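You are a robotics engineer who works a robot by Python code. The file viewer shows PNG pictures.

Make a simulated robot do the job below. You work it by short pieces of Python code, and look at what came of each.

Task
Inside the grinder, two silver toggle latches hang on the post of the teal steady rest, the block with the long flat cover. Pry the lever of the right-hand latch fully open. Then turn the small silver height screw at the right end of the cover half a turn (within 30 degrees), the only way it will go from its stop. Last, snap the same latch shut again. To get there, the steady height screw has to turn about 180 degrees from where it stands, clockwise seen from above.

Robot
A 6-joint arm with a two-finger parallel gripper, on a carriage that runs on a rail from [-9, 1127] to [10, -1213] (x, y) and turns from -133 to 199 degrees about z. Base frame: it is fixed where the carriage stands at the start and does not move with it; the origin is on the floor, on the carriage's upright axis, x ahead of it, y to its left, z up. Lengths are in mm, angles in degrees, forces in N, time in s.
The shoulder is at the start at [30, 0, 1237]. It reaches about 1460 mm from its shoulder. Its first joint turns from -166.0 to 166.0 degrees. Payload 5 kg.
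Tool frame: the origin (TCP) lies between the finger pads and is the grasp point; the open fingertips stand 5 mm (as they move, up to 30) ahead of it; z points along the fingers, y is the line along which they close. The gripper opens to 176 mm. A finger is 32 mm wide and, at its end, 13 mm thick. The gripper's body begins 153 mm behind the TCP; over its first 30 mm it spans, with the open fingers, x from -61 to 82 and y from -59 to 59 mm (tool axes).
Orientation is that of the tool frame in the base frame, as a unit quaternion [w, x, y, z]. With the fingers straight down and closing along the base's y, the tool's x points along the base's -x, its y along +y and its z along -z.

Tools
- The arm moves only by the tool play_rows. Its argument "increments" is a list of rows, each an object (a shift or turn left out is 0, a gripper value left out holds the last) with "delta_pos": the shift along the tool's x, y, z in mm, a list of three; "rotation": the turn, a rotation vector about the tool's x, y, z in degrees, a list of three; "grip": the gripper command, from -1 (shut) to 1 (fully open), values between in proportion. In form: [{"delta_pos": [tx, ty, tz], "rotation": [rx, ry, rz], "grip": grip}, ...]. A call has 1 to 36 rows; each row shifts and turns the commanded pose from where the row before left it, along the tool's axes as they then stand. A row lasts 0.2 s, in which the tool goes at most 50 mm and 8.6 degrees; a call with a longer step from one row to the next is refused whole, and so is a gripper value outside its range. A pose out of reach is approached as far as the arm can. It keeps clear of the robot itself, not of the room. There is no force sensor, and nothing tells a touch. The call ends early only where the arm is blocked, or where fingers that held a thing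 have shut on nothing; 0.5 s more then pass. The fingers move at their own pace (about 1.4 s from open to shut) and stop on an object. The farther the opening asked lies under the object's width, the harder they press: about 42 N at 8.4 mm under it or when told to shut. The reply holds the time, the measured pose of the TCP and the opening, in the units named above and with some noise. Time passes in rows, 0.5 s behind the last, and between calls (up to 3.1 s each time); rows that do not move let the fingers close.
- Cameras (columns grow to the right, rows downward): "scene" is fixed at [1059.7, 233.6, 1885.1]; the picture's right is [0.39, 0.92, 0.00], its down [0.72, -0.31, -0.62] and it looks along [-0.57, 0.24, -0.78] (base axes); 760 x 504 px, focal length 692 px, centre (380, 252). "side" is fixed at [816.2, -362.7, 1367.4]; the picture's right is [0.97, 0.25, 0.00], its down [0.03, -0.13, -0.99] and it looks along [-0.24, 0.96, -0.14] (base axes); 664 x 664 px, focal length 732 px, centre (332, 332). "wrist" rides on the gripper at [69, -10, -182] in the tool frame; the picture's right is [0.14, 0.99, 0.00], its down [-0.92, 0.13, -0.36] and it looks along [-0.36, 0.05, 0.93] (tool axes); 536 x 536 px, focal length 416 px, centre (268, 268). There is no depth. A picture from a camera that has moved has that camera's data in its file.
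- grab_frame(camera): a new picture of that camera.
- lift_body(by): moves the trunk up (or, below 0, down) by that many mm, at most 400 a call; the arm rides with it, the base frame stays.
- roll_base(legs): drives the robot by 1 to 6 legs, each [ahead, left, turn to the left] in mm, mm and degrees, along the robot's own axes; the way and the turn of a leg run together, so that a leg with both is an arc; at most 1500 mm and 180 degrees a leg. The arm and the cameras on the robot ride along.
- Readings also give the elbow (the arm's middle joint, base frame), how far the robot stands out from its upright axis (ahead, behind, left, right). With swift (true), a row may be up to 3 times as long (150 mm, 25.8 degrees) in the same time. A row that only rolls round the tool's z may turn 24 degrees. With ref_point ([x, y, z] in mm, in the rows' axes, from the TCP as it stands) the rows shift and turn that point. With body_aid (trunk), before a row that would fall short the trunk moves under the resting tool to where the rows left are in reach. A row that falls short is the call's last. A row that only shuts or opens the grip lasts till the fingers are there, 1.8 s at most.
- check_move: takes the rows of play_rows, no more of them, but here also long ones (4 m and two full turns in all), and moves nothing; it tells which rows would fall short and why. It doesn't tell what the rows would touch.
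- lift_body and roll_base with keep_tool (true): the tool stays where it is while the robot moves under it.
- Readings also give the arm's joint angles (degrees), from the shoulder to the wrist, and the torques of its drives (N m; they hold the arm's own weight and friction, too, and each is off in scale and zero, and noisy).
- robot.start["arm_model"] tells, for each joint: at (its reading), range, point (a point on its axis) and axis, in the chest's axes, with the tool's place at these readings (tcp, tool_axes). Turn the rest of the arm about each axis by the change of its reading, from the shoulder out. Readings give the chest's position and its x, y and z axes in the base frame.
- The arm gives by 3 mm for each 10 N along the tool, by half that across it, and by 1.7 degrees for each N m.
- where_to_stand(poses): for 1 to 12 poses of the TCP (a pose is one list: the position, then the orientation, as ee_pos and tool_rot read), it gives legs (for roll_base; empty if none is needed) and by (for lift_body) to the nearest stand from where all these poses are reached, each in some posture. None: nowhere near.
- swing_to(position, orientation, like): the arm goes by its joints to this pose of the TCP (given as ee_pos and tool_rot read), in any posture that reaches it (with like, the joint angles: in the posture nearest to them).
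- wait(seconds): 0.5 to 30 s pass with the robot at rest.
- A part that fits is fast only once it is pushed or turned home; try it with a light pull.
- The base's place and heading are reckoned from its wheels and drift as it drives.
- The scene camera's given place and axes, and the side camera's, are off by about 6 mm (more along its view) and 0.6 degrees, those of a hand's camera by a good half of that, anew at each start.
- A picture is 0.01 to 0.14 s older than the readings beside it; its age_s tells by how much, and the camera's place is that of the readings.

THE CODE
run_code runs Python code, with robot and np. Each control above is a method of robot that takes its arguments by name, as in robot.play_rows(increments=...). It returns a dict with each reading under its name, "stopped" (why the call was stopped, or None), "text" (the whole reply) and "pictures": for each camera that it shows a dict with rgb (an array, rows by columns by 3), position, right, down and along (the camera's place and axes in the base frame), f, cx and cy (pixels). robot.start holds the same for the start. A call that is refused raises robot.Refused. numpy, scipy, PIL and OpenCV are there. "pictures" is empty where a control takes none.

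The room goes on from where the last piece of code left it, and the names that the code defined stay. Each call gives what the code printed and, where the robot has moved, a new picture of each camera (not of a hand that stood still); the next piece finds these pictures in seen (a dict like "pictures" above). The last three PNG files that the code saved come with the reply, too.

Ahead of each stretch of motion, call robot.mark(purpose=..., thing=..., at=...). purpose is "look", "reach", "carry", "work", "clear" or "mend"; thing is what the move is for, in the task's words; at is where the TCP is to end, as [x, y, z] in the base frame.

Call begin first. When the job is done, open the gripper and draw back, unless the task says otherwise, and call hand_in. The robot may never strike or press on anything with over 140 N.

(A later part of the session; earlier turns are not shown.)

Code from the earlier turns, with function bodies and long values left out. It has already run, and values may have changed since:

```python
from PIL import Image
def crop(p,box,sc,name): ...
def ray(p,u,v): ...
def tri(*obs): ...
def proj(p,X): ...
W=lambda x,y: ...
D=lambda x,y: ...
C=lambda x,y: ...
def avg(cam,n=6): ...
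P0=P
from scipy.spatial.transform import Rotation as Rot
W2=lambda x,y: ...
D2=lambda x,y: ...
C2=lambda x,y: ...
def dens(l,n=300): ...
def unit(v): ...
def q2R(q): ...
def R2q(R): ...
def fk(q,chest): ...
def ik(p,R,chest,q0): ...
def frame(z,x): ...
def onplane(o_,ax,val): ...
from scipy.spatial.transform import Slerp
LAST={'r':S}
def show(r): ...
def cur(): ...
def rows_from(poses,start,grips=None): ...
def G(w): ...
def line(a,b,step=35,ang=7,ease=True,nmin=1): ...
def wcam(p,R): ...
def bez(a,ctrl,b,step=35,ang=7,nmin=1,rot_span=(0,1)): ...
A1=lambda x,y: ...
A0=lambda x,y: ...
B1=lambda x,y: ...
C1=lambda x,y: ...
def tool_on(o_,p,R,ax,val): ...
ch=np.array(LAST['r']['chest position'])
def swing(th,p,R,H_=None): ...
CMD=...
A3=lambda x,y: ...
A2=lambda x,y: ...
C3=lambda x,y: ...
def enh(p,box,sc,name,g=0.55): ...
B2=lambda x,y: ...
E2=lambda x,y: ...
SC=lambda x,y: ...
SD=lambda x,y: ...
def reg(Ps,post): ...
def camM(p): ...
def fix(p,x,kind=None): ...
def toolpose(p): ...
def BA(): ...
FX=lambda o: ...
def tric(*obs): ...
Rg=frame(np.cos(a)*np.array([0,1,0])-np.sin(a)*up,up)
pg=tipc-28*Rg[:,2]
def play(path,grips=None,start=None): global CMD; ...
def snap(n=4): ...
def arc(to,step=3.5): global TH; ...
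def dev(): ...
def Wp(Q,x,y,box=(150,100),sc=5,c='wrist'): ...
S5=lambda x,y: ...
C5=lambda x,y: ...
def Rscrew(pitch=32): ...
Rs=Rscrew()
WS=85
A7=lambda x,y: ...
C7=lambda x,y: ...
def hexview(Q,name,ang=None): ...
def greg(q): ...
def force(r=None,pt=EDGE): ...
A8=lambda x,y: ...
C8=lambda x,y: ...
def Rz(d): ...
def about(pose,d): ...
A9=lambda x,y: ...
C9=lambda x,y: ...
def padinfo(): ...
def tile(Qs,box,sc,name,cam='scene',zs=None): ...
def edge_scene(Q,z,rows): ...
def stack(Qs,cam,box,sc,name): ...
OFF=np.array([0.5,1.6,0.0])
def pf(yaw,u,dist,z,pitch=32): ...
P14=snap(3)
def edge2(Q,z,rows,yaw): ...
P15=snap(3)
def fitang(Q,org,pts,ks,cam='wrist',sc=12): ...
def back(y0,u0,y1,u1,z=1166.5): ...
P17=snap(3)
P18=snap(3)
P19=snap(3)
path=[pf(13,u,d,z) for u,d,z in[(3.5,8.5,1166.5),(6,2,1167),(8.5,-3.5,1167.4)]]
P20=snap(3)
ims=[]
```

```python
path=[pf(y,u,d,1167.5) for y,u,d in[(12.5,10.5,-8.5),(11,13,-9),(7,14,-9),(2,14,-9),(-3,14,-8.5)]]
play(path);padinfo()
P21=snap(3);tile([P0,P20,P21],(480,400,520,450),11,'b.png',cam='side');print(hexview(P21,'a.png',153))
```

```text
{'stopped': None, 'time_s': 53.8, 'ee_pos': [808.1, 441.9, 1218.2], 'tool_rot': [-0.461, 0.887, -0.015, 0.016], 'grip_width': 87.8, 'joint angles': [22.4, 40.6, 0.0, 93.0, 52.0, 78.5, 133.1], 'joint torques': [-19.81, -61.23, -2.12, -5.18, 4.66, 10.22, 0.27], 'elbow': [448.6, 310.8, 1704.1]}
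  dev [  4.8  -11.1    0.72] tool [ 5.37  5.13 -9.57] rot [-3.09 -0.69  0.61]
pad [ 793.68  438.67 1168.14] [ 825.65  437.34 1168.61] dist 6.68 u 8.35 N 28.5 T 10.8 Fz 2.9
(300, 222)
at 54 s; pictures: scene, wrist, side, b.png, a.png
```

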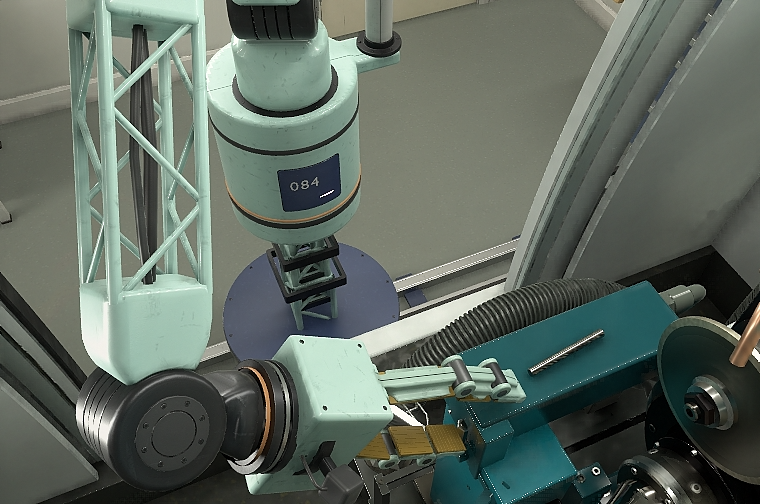

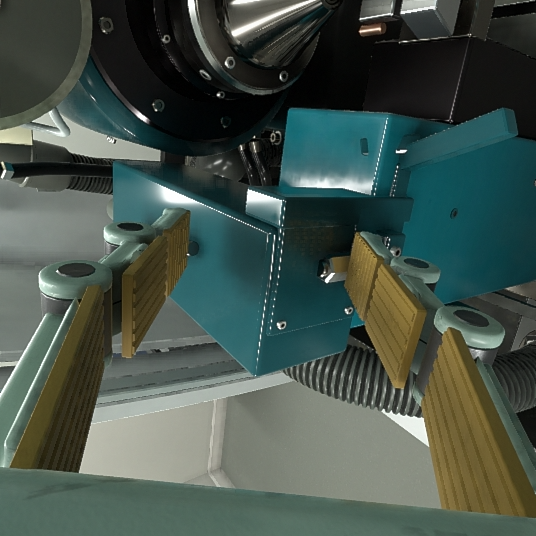

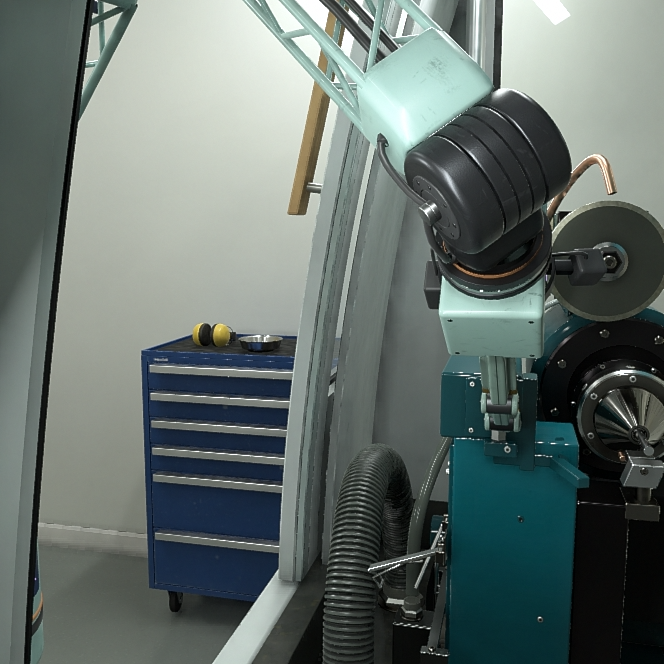

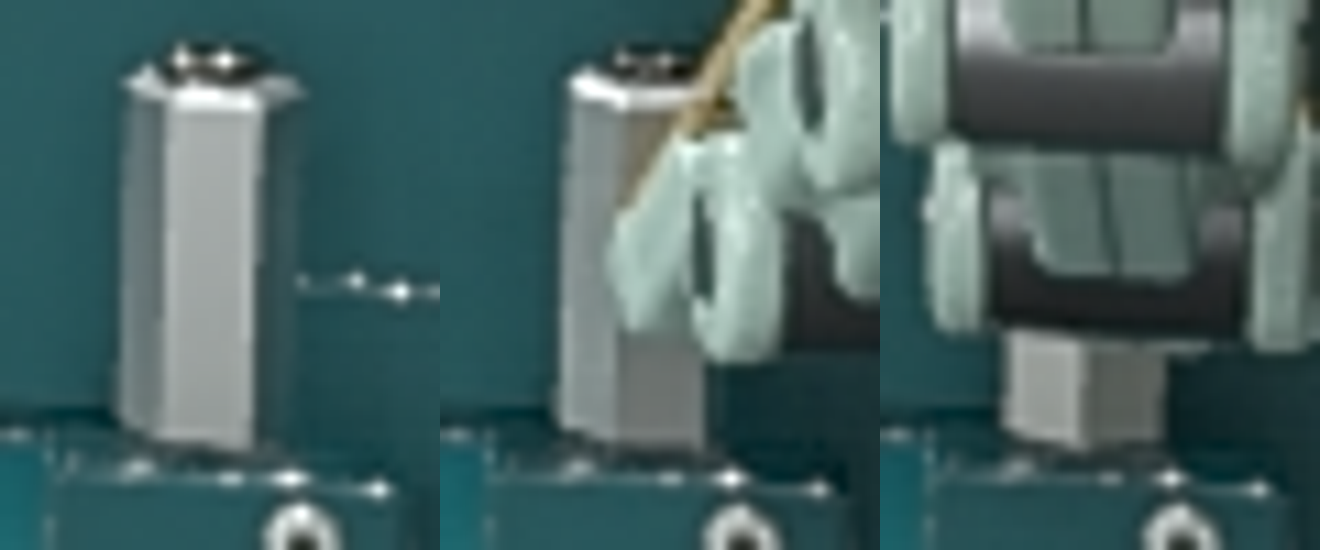

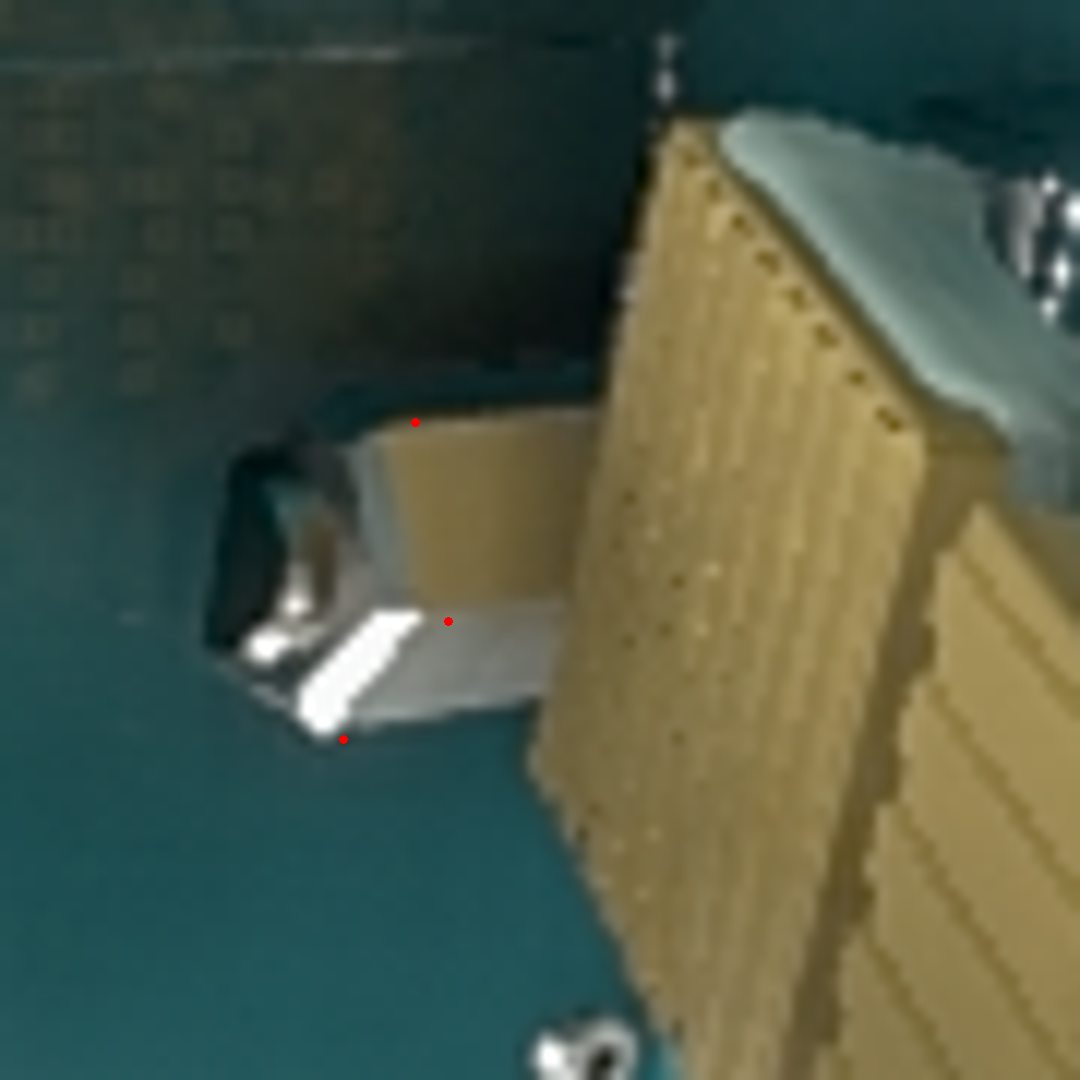

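```python
path=[pf(y,u,d,1167.4) for y,u,d in[(-7,13.7,-8),(-14,13.3,-7.5),(-21,13,-7.5),(-27,13,-7.5),(-31.5,13,-7.5)]]
t=robot.check_move(increments=rows_from(path,CMD))['text'];print(t)
if t.startswith('every'):
    play(path);padinfo()
    P22=snap(3);tile([P0,P21,P22],(480,400,520,450),11,'b.png',cam='side');print(hexview(P22,'a.png',180));tile([P14,P22],(437,407,479,465),15,'c.png')
```

```text
every row is in reach
{'stopped': None, 'time_s': 55.3, 'ee_pos': [804.4, 437.7, 1217.5], 'tool_rot': [-0.445, 0.855, -0.235, 0.127], 'grip_width': 87.6, 'joint angles': [23.7, 32.0, 0.0, 112.3, 73.3, 57.9, 132.4], 'joint torques': [-18.15, -55.5, -1.49, -9.57, 6.15, 8.01, -0.77], 'elbow': [377.6, 332.2, 1764.5]}
  dev [ -3.63 -12.04   0.12] tool [  3.2    6.34 -10.38] rot [-2.7   1.1   0.51]
pad [ 789.99  442.07 1167.52] [ 817.43  425.6  1167.78] dist 8.85 u 9.04 N 28.6 T 3.3 Fz 0.7
(301, 222)
at 55 s; pictures: scene, wrist, side, b.png, a.png, c.png
```

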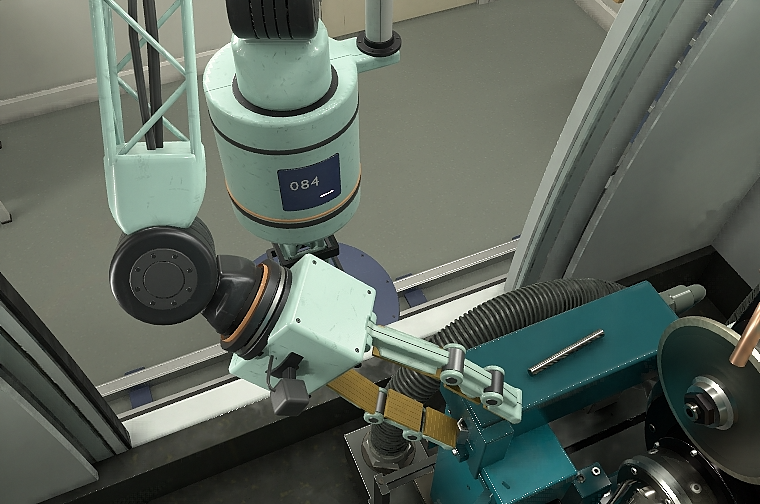

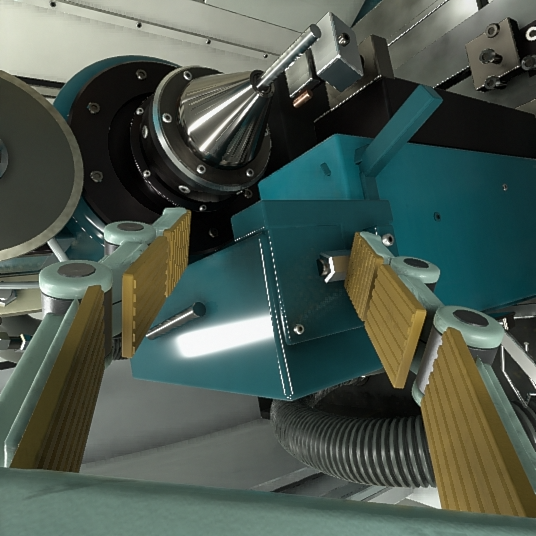

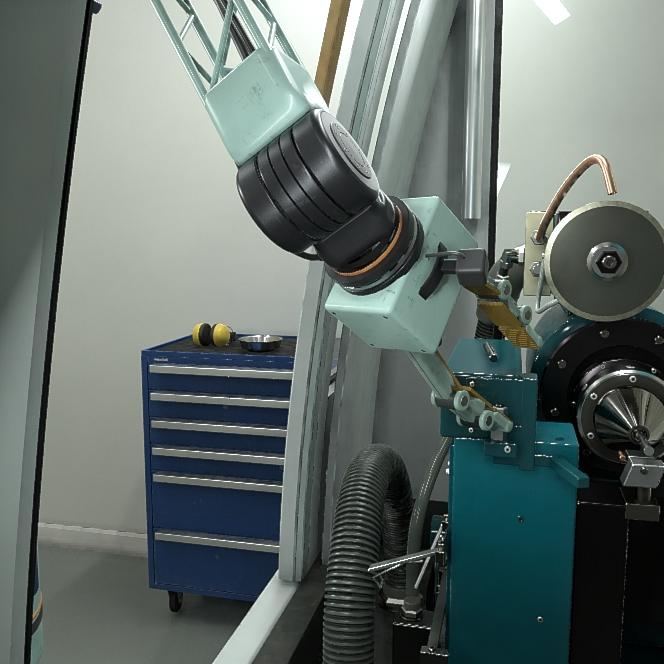

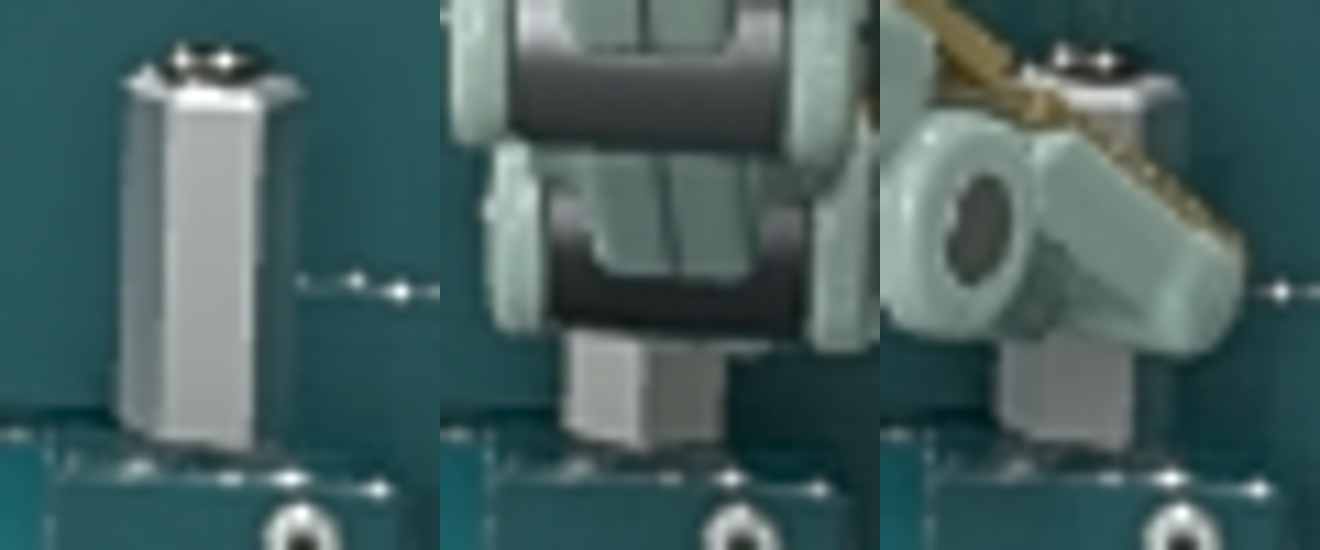

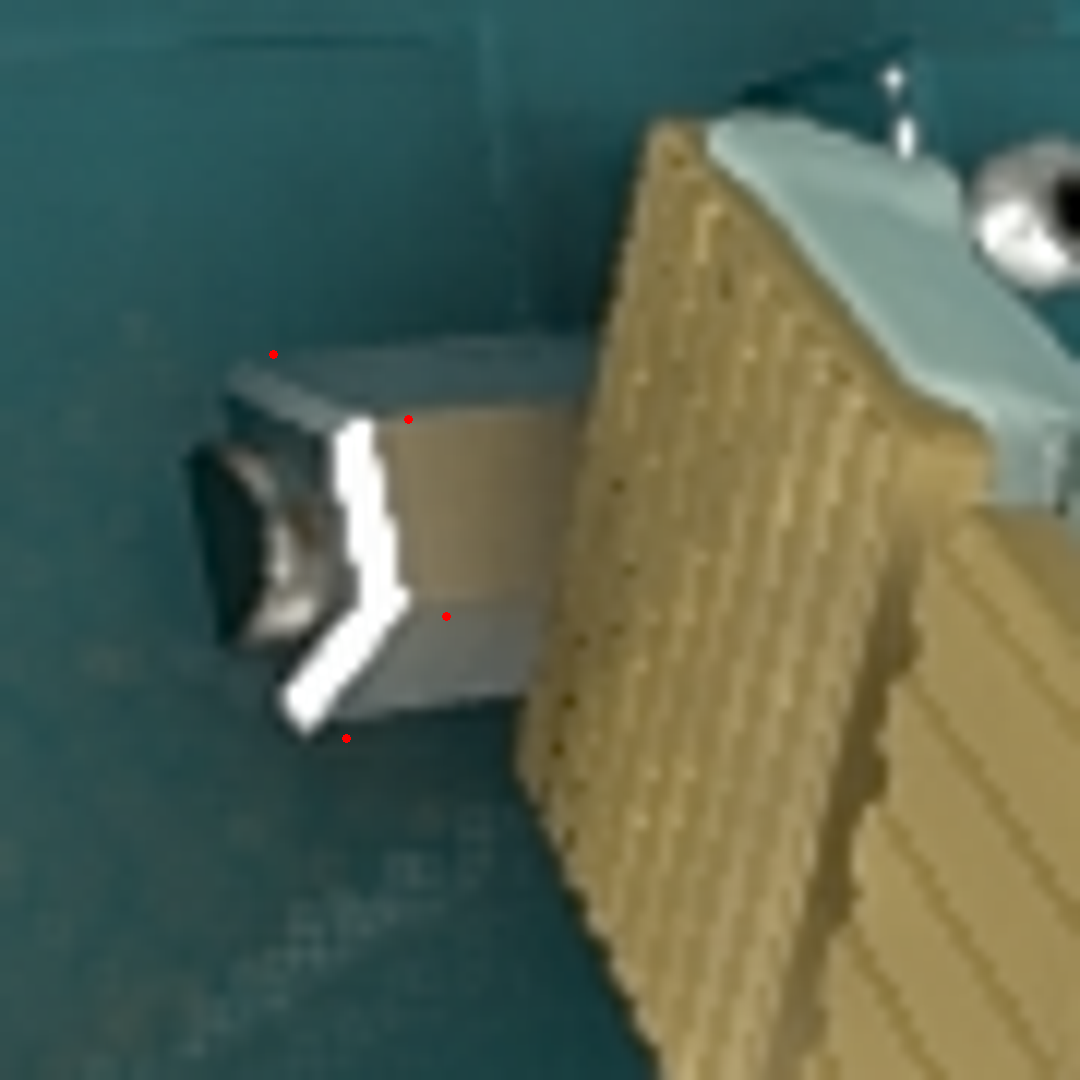

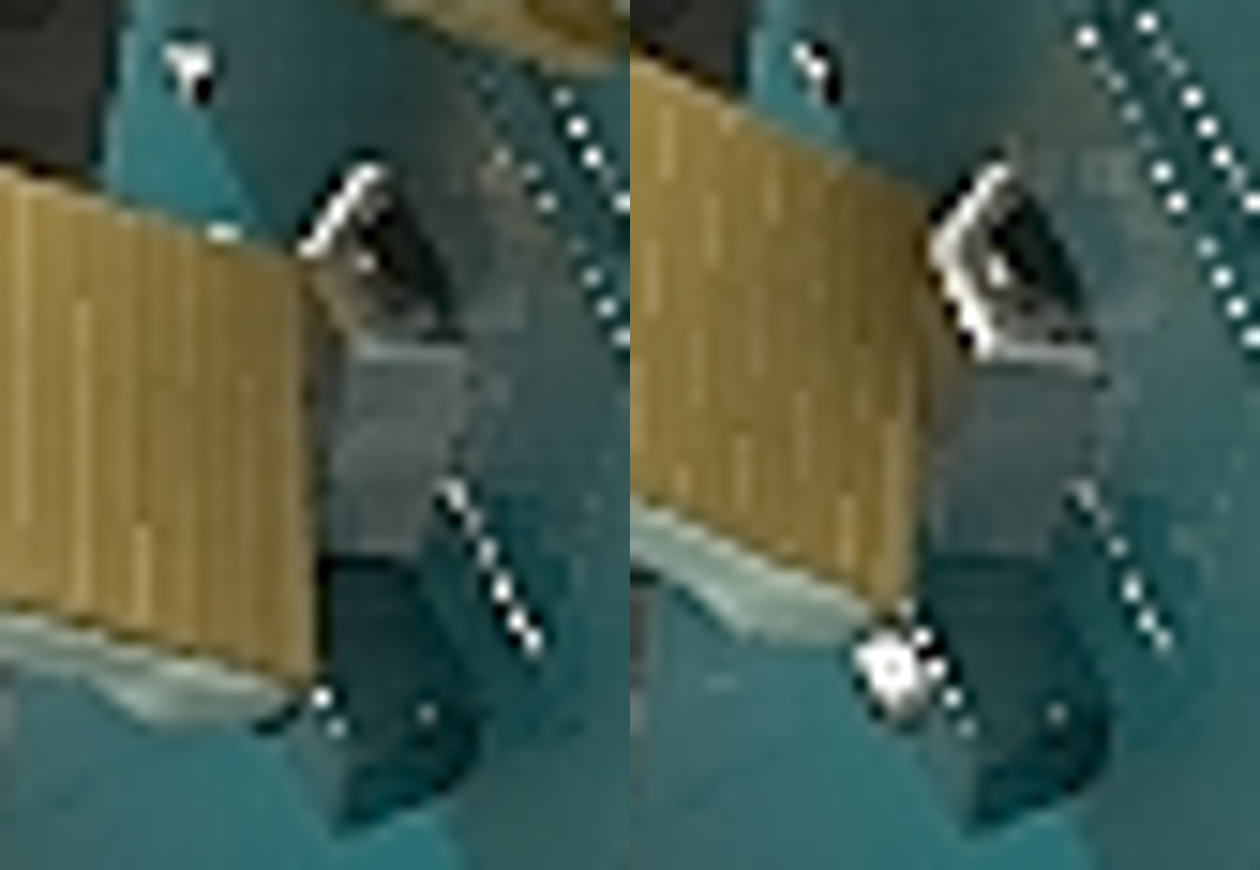

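```python
H=np.array([740.4,453.2,999.5])
pcl=np.array([720.8,400.3,959.7]);Rcl=swing(1.3,pg,Rg)[1]
def latch(th):
    p_,R_=swing(th,pcl,Rcl);return p_-OFF,R_
pop,Rop=latch(59.7);print(pop+OFF)
rel=[pf(-31.5,11,2,1167),pf(-31,9,13,1167)]
main=bez(rel[-1],[[770,335,1215],[700,325,992]],(pop+[0,0,.7],Rop),step=27)
path=rel+main
grips=[G(WS) if i<5 else G(20) for i in range(len(path))]
q=LAST['r']['joint angles']
for i,(p_,R_) in enumerate(path):
    w=WS if i<6 else max(20,WS-(i-5)*22);q,_=ik(p_,R_,ch,q);pts=fk(q,ch)[2]
    print(i,w,'lower',p_+R_@[-16,w/2,28],'upper',p_+R_@[-16,-w/2,28],p_+R_@[-16,-w/2-13,28],'elbow',pts[3][0],'wrist',pts[5][0])
print(robot.check_move(increments=rows_from(path,CMD,grips))['text'])
```

```text
[696.15 400.3  996.34]
0 85 lower [ 791.77  450.   1166.1 ] upper [ 815.3   488.4  1238.18] [ 818.9   494.28 1249.21] elbow [ 382.33  323.22 1757.41] wrist [ 657.19  199.82 1393.44]
1 85 lower [ 787.76  439.45 1166.1 ] upper [ 810.96  478.06 1238.18] [ 814.51  483.97 1249.21] elbow [ 381.18  316.66 1756.13] wrist [ 655.37  188.11 1393.44]
2 85 lower [ 783.38  427.   1164.36] upper [ 804.39  464.59 1237.64] [ 807.61  470.34 1248.85] elbow [ 386.51  301.85 1747.41] wrist [ 656.18  166.23 1383.91]
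3 85 lower [ 778.01  414.77 1159.29] upper [ 796.7   451.17 1233.79] [ 799.56  456.74 1245.19] elbow [ 393.53  285.72 1736.29] wrist [ 656.82  144.29 1370.32]
4 85 lower [ 771.54  403.03 1150.38] upper [ 787.67  437.96 1226.17] [ 790.13  443.3  1237.76] elbow [ 402.68  267.87 1721.87] wrist [ 657.61  122.19 1351.69]
5 85 lower [ 764.    392.32 1137.38] upper [ 777.25  425.42 1214.54] [ 779.28  430.48 1226.34] elbow [ 414.15  248.42 1703.43] wrist [ 659.    100.37 1327.43]
6 63 lower [ 756.85  387.22 1130.67] upper [ 764.32  410.07 1188.9 ] [ 765.86  414.79 1200.92] elbow [ 427.77  228.02 1680.61] wrist [ 661.42   79.69 1297.64]
7 41 lower [ 748.16  383.53 1121.09] upper [ 751.39  397.09 1159.65] [ 752.41  401.38 1171.87] elbow [ 443.04  207.78 1653.57] wrist [ 665.16   61.16 1263.17]
8 20 lower [ 738.18  381.25 1109.1 ] upper [ 738.95  387.12 1128.2 ] [ 739.44  390.94 1140.62] elbow [ 459.22  189.05 1623.12] wrist [ 670.33   45.78 1225.43]
9 20 lower [ 727.4   377.96 1086.11] upper [ 727.37  383.03 1105.45] [ 727.35  386.32 1118.03] elbow [ 475.52  173.09 1590.63] wrist [ 676.74   34.34 1186.27]
10 20 lower [ 717.03  377.22 1063.23] upper [ 716.27  381.43 1082.76] [ 715.78  384.17 1095.46] elbow [ 491.22  160.82 1557.82] wrist [ 684.03   27.28 1147.65]
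11 20 lower [ 707.43  378.99 1041.61] upper [ 706.03  382.36 1061.28] [ 705.12  384.55 1074.06] elbow [ 505.81  152.65 1526.47] wrist [ 691.72   24.64 1111.37]
12 20 lower [ 698.88  383.22 1022.24] upper [ 696.92  385.79 1041.98] [ 695.65  387.46 1054.81] elbow [ 519.04  148.52 1498.12] wrist [ 699.35   26.19 1078.87]
13 20 lower [ 691.54  389.91 1005.87] upper [ 689.13  391.74 1025.64] [ 687.56  392.94 1038.49] elbow [ 530.9   148.16 1473.86] wrist [ 706.69   31.58 1051.06]
14 20 lower [685.55 399.22 993.26] upper [ 682.76  400.4  1013.03] [ 680.95  401.16 1025.88] elbow [ 541.62  151.33 1454.44] wrist [ 713.8    40.58 1028.6 ]
15 20 lower [681.18 411.25 985.59] upper [ 678.09  411.82 1005.34] [ 676.07  412.19 1018.18] elbow [ 551.44  158.01 1440.58] wrist [ 721.24   52.98 1012.34]
16 20 lower [678.76 424.87 984.01] upper [ 675.39  424.87 1003.73] [ 673.2   424.87 1016.54] elbow [ 560.34  167.63 1432.4 ] wrist [ 729.93   67.52 1002.9 ]
every row is in reach
at 55 s; pictures: scene, wrist, side
```

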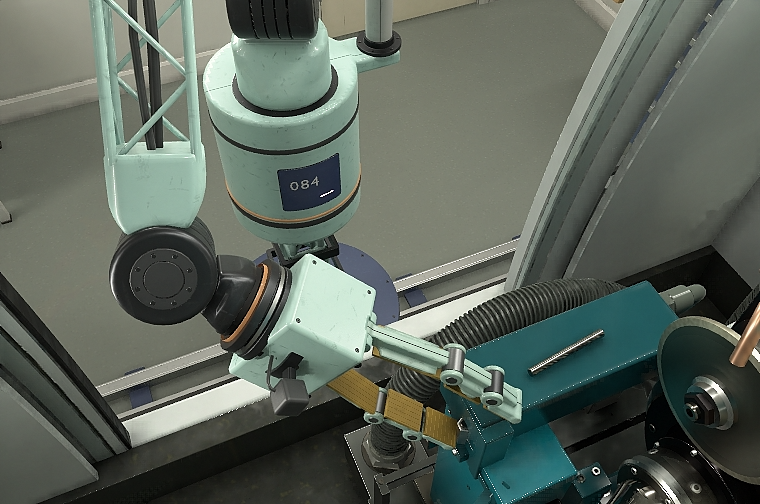

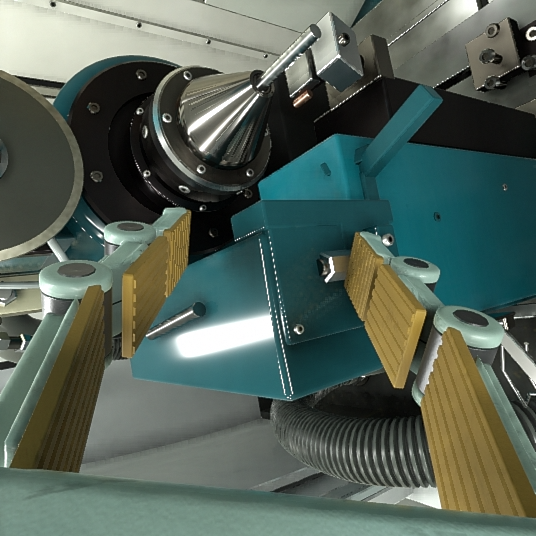

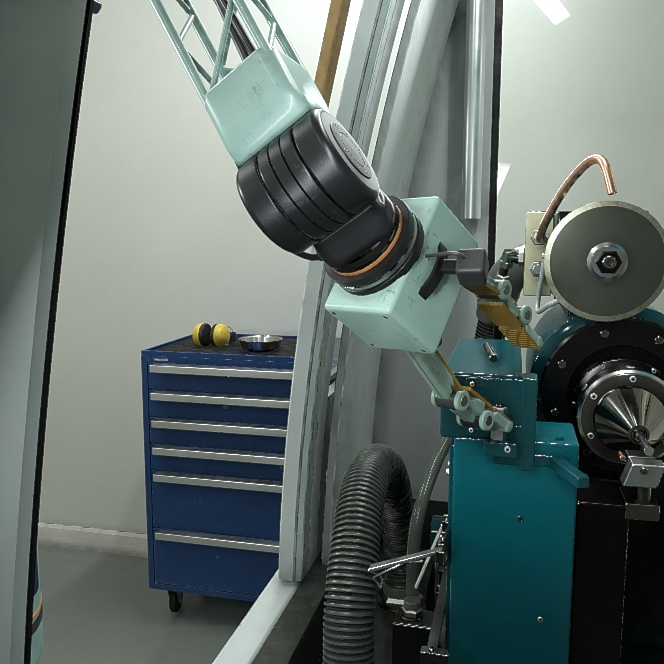

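```python
DOOR=dens([[590,46,1600],[566.4,46,1502.7],[549.6,46,1416.3],[529.7,46,1303.9],[511.4,46,1188.2],[495,46,1067.2]],60)
def doorgap(q):
    pts=fk(q,ch)[2];e,w=pts[3][0],pts[5][0];f_=pts[4][0]
    seg=np.vstack([np.linspace(e,f_,8),np.linspace(f_,w,20)])
    return np.min(np.linalg.norm(seg[:,None]-DOOR[None],axis=2))
print('earlier poses',doorgap([30.6,65.8,0,89.6,52.1,90.5,39.7]),doorgap([-14.9,35.3,0,121.0,72.7,30.3,-6.8]))
main=bez(rel[-1],[[775,362,1212],[698,338,990]],(pop+[0,0,.7],Rop),step=25)
n=len(main);sl2=Slerp([0,1],Rot.from_matrix([Rs,Rop]));sm=lambda t:(lambda c:c*c*(3-2*c))(np.clip(t,0,1))
main=[(p_,Rz(-31*(1-sm((i+1)/n/.55)))@sl2(sm(((i+1)/n-.15)/.8)).as_matrix()) for i,(p_,_) in enumerate(main)]
path=rel+main;grips=[G(WS) if i<8 else G(20) for i in range(len(path))]
q=LAST['r']['joint angles']
for i,(p_,R_) in enumerate(path):
    w=WS if i<9 else max(20,WS-(i-8)*22);q,_=ik(p_,R_,ch,q)
    print(i,w,'lower',p_+R_@[-16,w/2,28],'upper',p_+R_@[-16,-w/2,28],p_+R_@[-16,-w/2-13,28],'door %.0f'%doorgap(q))
print(robot.check_move(increments=rows_from(path,CMD,grips))['text'])
```

```text
earlier poses 111.41689440474288 572.9865030467889
0 85 lower [ 791.77  450.   1166.1 ] upper [ 815.3   488.4  1238.18] [ 818.9   494.28 1249.21] door 182
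1 85 lower [ 787.76  439.45 1166.1 ] upper [ 810.96  478.06 1238.18] [ 814.51  483.97 1249.21] door 171
2 85 lower [ 782.36  427.34 1162.94] upper [ 804.71  466.45 1235.02] [ 808.13  472.43 1246.04] door 158
3 85 lower [ 775.78  415.84 1155.72] upper [ 795.82  456.18 1227.81] [ 798.89  462.35 1238.83] door 145
4 85 lower [ 768.45  405.22 1144.96] upper [ 784.75  446.73 1217.32] [ 787.25  453.08 1228.39] door 134
5 85 lower [ 760.76  396.09 1130.87] upper [ 771.78  437.4  1204.34] [ 773.47  443.72 1215.57] door 123
6 85 lower [ 752.57  388.7  1113.78] upper [ 757.75  428.06 1188.94] [ 758.55  434.08 1200.43] door 115
7 85 lower [ 743.82  383.3  1094.24] upper [ 743.6   418.98 1171.39] [ 743.56  424.44 1183.19] door 109
8 85 lower [ 734.7   380.09 1073.09] upper [ 730.21  410.77 1152.23] [ 729.53  415.47 1164.33] door 105
9 63 lower [ 724.71  382.44 1061.78] upper [ 719.29  400.99 1121.74] [ 718.17  404.82 1134.11] door 100
10 41 lower [ 714.82  385.5  1051.24] upper [ 710.42  394.81 1090.93] [ 709.02  397.76 1103.51] door 95
11 20 lower [ 705.15  388.73 1041.73] upper [ 702.61  391.96 1061.3 ] [ 700.97  394.05 1074.03] door 93
12 20 lower [ 697.41  391.3  1023.9 ] upper [ 694.55  393.33 1043.59] [ 692.69  394.65 1056.39] door 94
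13 20 lower [ 690.65  395.68 1008.37] upper [ 687.53  396.72 1028.1 ] [ 685.5   397.4  1040.92] door 96
14 20 lower [684.94 402.29 995.48] upper [ 681.65  402.63 1015.21] [ 679.52  402.85 1028.03] door 100
15 20 lower [680.65 412.1  986.37] upper [ 677.28  412.11 1006.08] [ 675.09  412.12 1018.9 ] door 106
16 20 lower [678.76 424.87 984.01] upper [ 675.39  424.87 1003.73] [ 673.2   424.87 1016.54] door 114
every row is in reach
at 55 s; pictures: scene, wrist, side
```

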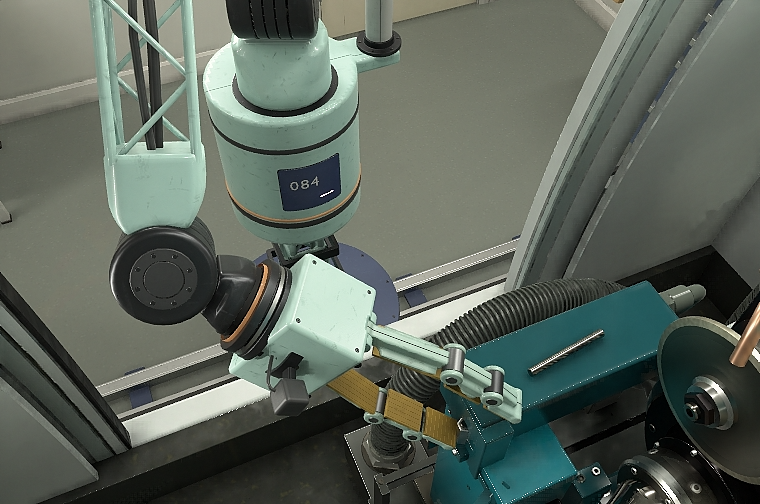

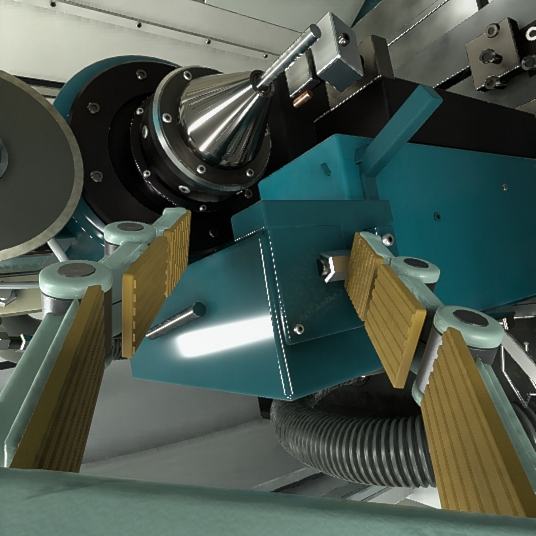

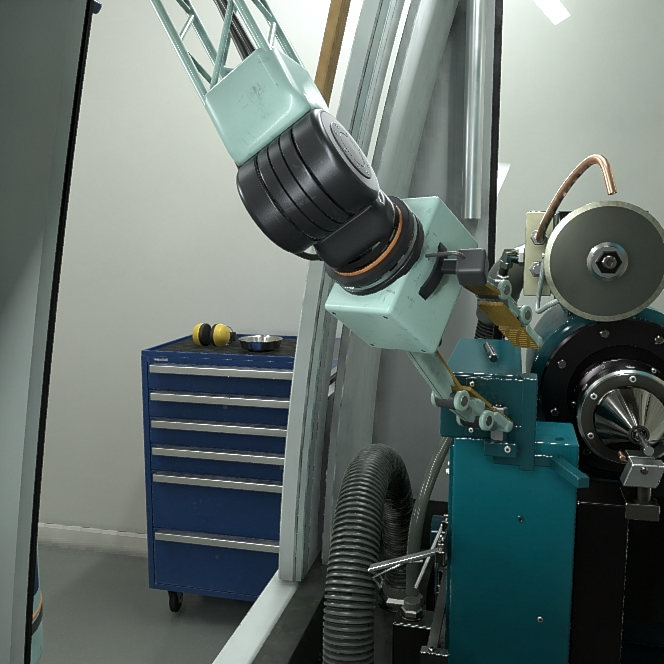

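```python
main=bez(rel[-1],[[785,350,1235],[698,340,988]],(pop+[0,0,.7],Rop),step=25)
n=len(main)
main=[(p_,Rz(-31*(1-sm((i+1)/n/.55)))@sl2(sm(((i+1)/n-.1)/.85)).as_matrix()) for i,(p_,_) in enumerate(main)]
path=rel+main;grips=[G(WS) if i<7 else G(20) for i in range(len(path))]
def boxd(X,lo,hi): return np.linalg.norm(np.maximum(0,np.maximum(np.array(lo)-X,X-np.array(hi))))
q=LAST['r']['joint angles'];gap=[];cov=[]
for i,(p_,R_) in enumerate(path):
    q,_=ik(p_,R_,ch,q);gap.append(doorgap(q))
    if i>0:
        cov.append(min(boxd(a_+b_@[sx,-WS/2-k,28],[735,444,1138],[841,720,1212]) for a_,b_ in line(path[i-1],path[i],nmin=5) for sx in(-16,16) for k in(0,13)))
print(np.round(gap),np.round(cov));print([np.round(p_) for p_,_ in path[-4:]])
if min(gap)>90 and min(cov)>12:
    robot.mark(purpose='reach',thing='lever of the right-hand latch',at=list(pop))
    play(path,grips)
    P23=snap(3);crop(P23['wrist'],(150,100,400,350),5,'a.png');enh(P23['scene'],(340,380,480,504),8,'b.png',.7);tile([P0,P23],(480,400,520,450),11,'c.png',cam='side')
```

```text
[182. 171. 158. 144. 131. 119. 110. 105. 101.  99.  96.  93.  93.  94.
  97. 100. 106. 114.] [26. 26. 23. 15. 10. 12. 15. 24. 33. 37. 41. 47. 57. 68. 79. 88. 93.]
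[array([ 707.,  371., 1021.]), array([ 702.,  377., 1008.]), array([698., 386., 999.]), array([696., 399., 997.])]
at 55 s; pictures: none, as the robot has not moved
```

```python
main=bez(rel[-1],[[790,342,1243],[700,341,988]],(pop+[0,0,.7],Rop),step=25)
n=len(main)
main=[(p_,Rz(-31*(1-sm((i+1)/n/.55)))@sl2(sm(((i+1)/n-.1)/.85)).as_matrix()) for i,(p_,_) in enumerate(main)]
path=rel+main;grips=[G(WS) if i<7 else G(20) for i in range(len(path))]
q=LAST['r']['joint angles'];gap=[];cov=[]
for i,(p_,R_) in enumerate(path):
    q,_=ik(p_,R_,ch,q);gap.append(doorgap(q))
    if i>0:
        cov.append(min(boxd(a_+b_@[sx,-WS/2-k,28],[735,444,1138],[841,720,1212]) for a_,b_ in line(path[i-1],path[i],nmin=5) for sx in(-16,16) for k in(0,13)))
print(np.round(gap),np.round(cov))
if min(gap)>90 and min(cov)>12:
    robot.mark(purpose='reach',thing='lever of the right-hand latch',at=list(pop))
    play(path,grips)
    P23=snap(3);crop(P23['wrist'],(150,100,400,350),5,'a.png');enh(P23['scene'],(340,380,480,504),8,'b.png',.7);tile([P0,P23],(480,400,520,450),11,'c.png',cam='side')
```

```text
[182. 171. 158. 144. 129. 117. 108. 103. 100.  98.  95.  93.  93.  94.
  97. 101. 106. 114.] [26. 26. 25. 18. 15. 16. 19. 28. 36. 40. 44. 48. 57. 68. 79. 87. 92.]
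{'stopped': None, 'time_s': 59.3, 'ee_pos': [695.8, 399.1, 995.6], 'tool_rot': [-0.702, 0.705, 0.098, 0.022], 'grip_width': 20.4, 'joint angles': [30.7, 68.8, 0.0, 92.1, 54.8, 100.5, 95.8], 'joint torques': [0.8, -69.26, -1.94, -7.16, 0.68, 3.2, -0.4], 'elbow': [560.8, 167.9, 1428.8]}
  dev [ 0.15  0.4  -1.44] tool [-0.05  1.45  0.41] rot [ 0.25 -0.03  0.2 ]
at 59 s; pictures: scene, wrist, side, a.png, b.png, c.png
```

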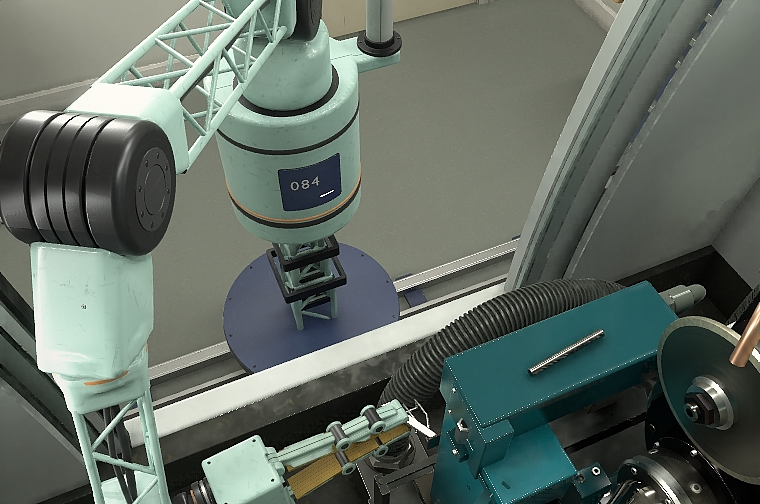

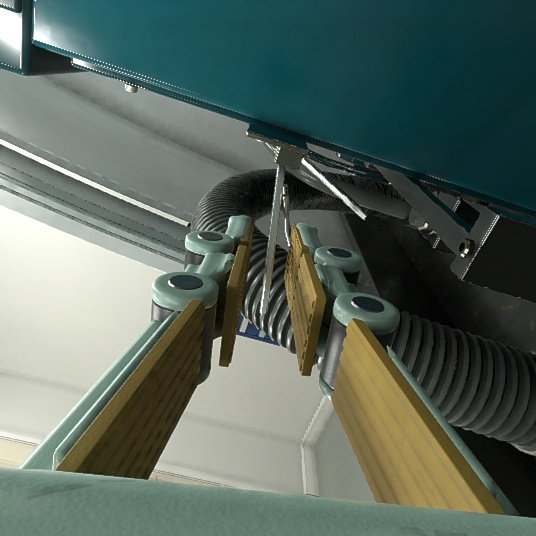

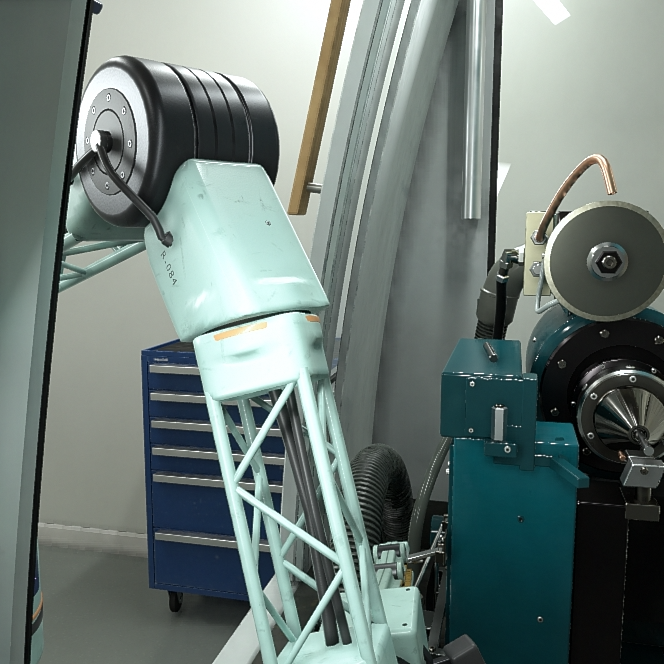

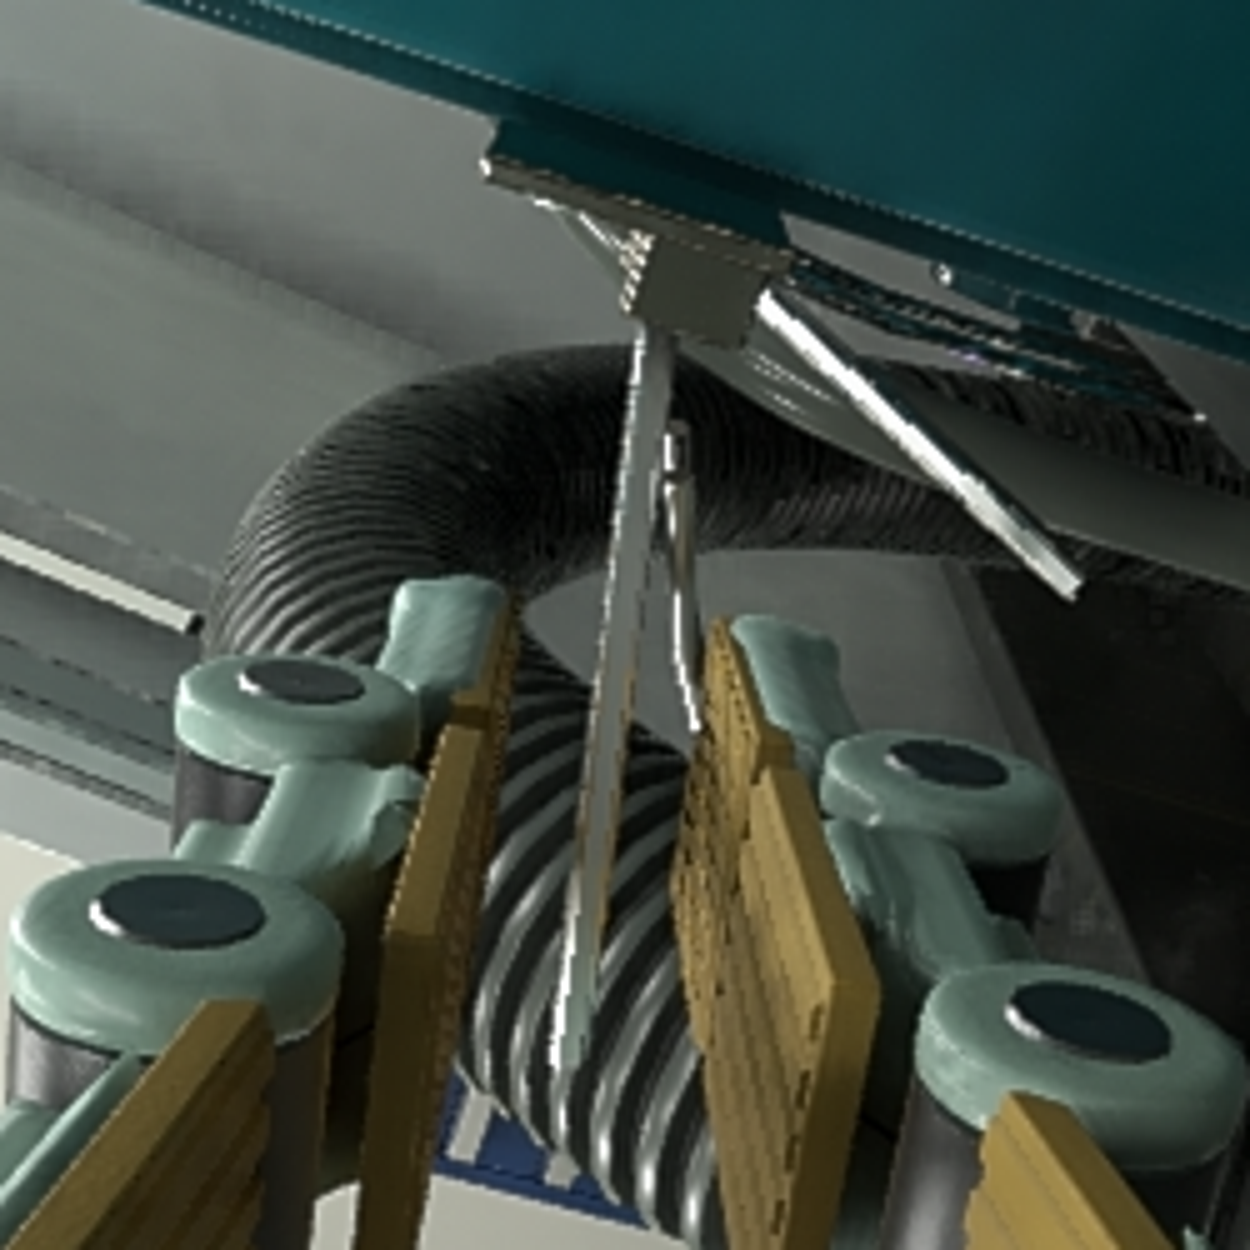

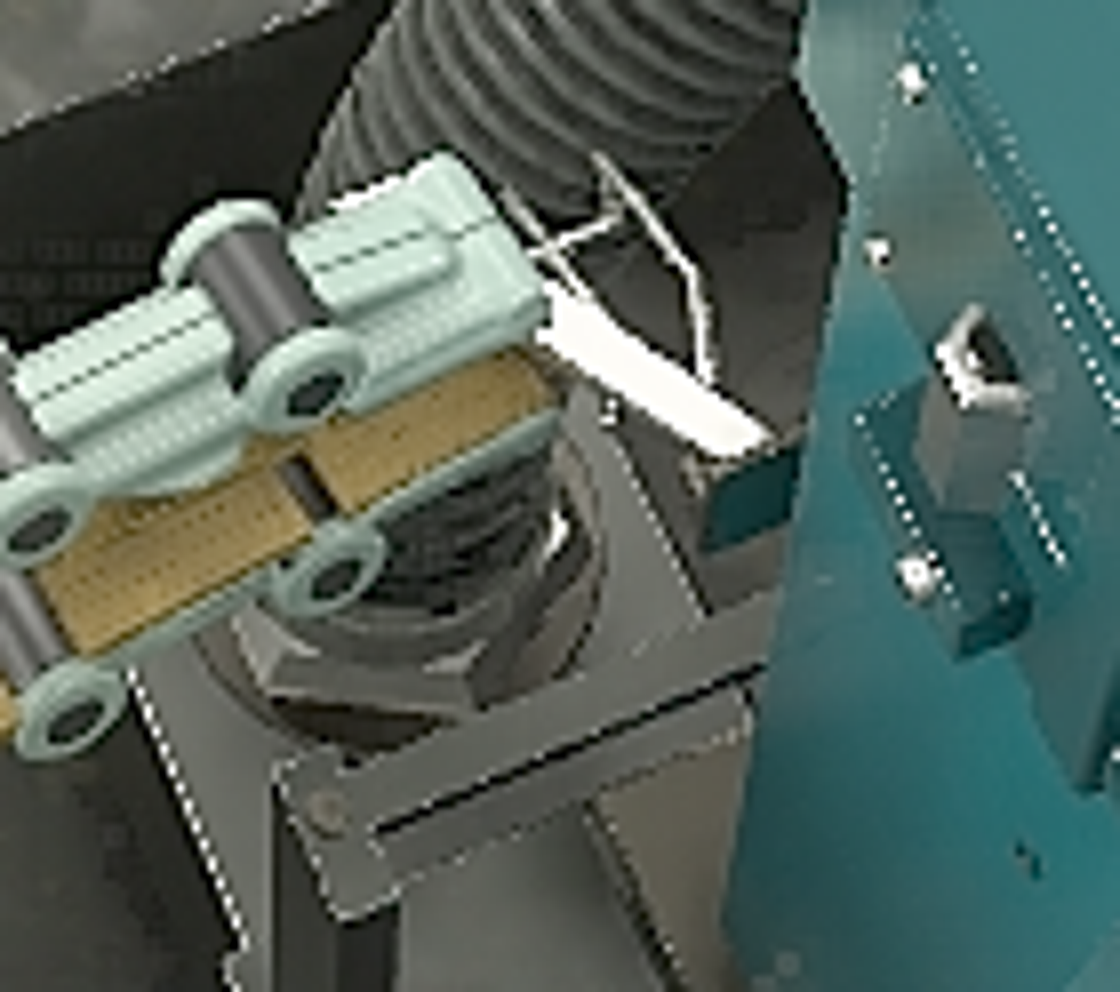

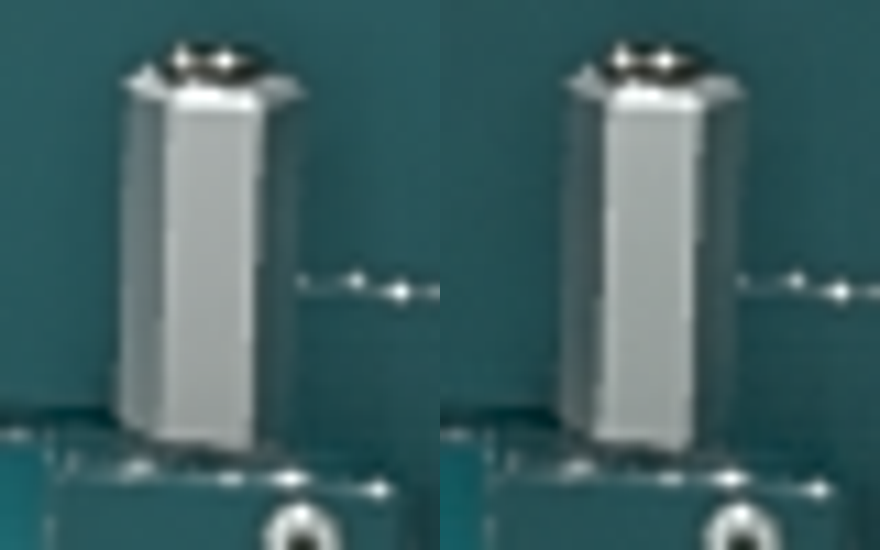

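```python
robot.mark(purpose='work',thing='lever of the right-hand latch',at=list(latch(0)[0]))
play([CMD],-1)
t=np.arange(1,11)/10;t=t-0.5*np.sin(2*np.pi*t)/(2*np.pi)
path=[(latch(59.7-61*s)[0]+[0.2*s,0,1.0],latch(59.7-61*s)[1]) for s in t]
play(path)
P24=snap(2);crop(P24['wrist'],(150,100,400,350),5,'a.png')
```

```text
{'stopped': None, 'time_s': 60.0, 'ee_pos': [695.8, 399.2, 995.2], 'tool_rot': [-0.702, 0.706, 0.097, 0.022], 'grip_width': 3.8, 'joint angles': [30.7, 68.7, 0.0, 92.1, 54.7, 100.4, 95.9], 'joint torques': [1.67, -70.41, -0.9, -5.69, 0.94, 4.01, -0.28], 'elbow': [563.7, 169.0, 1430.1]}
  dev [ 0.15  0.5  -1.84] tool [-0.11  1.84  0.51] rot [0.17 0.05 0.11]
Traceback (most recent call last):
  File "code51", line 6, in <module>
    play(path)
    ~~~~^^^^^^
  File "code19", line 12, in play
    r=robot.play_rows(increments=rows_from(path,start or CMD,grips));show(r);CMD=(np.array(path[-1][0],float),path[-1][1])
Refused: row 5 steps farther than a row can; nothing moved
at 60 s; pictures: scene, wrist, side
```

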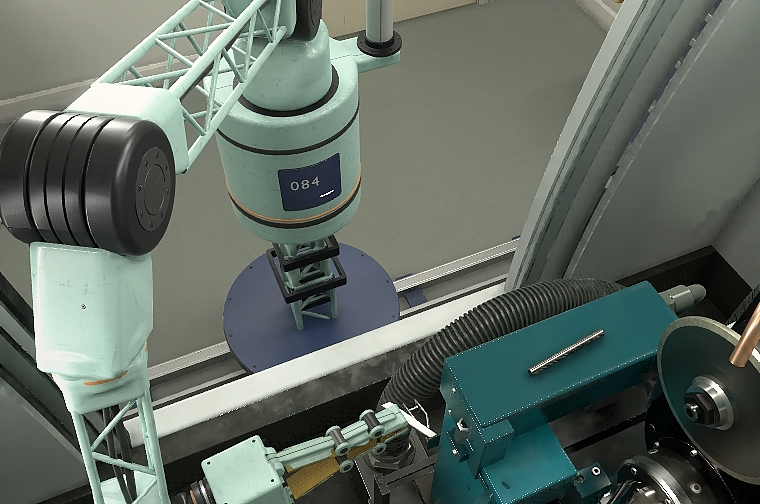

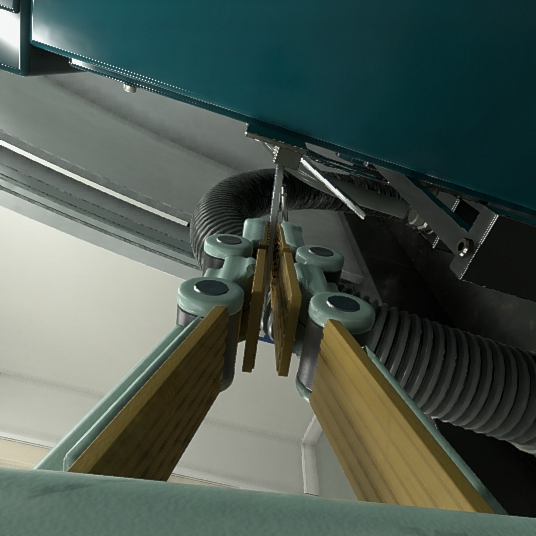

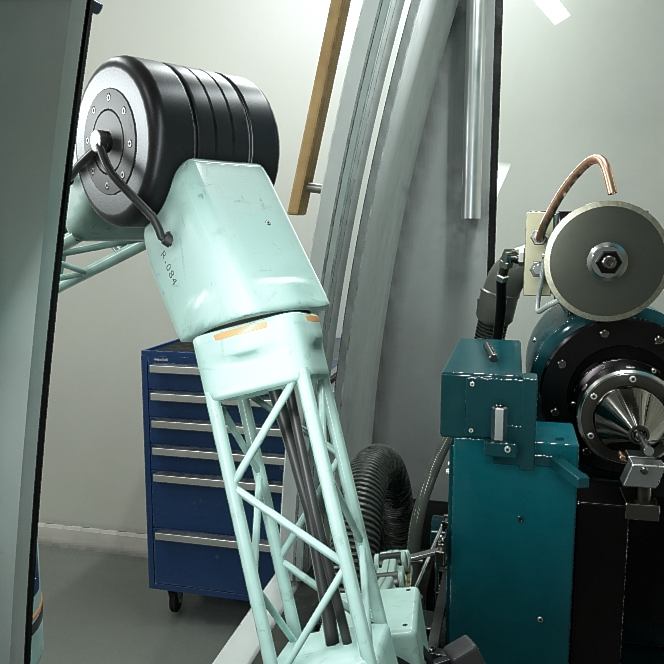

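```python
t=np.arange(1,13)/12;t=t-0.5*np.sin(2*np.pi*t)/(2*np.pi)
path=[(latch(59.7-61*s)[0]+[0.2*s,0,1.0],latch(59.7-61*s)[1]) for s in t]
play(path)
P24=snap(2);crop(P24['wrist'],(150,100,400,350),5,'a.png')
```

```text
{'stopped': None, 'time_s': 62.9, 'ee_pos': [720.5, 399.0, 959.8], 'tool_rot': [-0.559, 0.602, 0.433, 0.373], 'grip_width': 4.4, 'joint angles': [30.6, 69.5, 0.0, 91.4, 57.2, 94.7, 36.6], 'joint torques': [1.67, -71.81, -1.62, -8.39, 1.92, 3.27, -0.9], 'elbow': [563.7, 167.3, 1419.5]}
  dev [-0.91  0.3  -0.47] tool [-0.7  -0.7   0.38] rot [-0.01  1.16 -0.09]
at 63 s; pictures: scene, wrist, side, a.png
```

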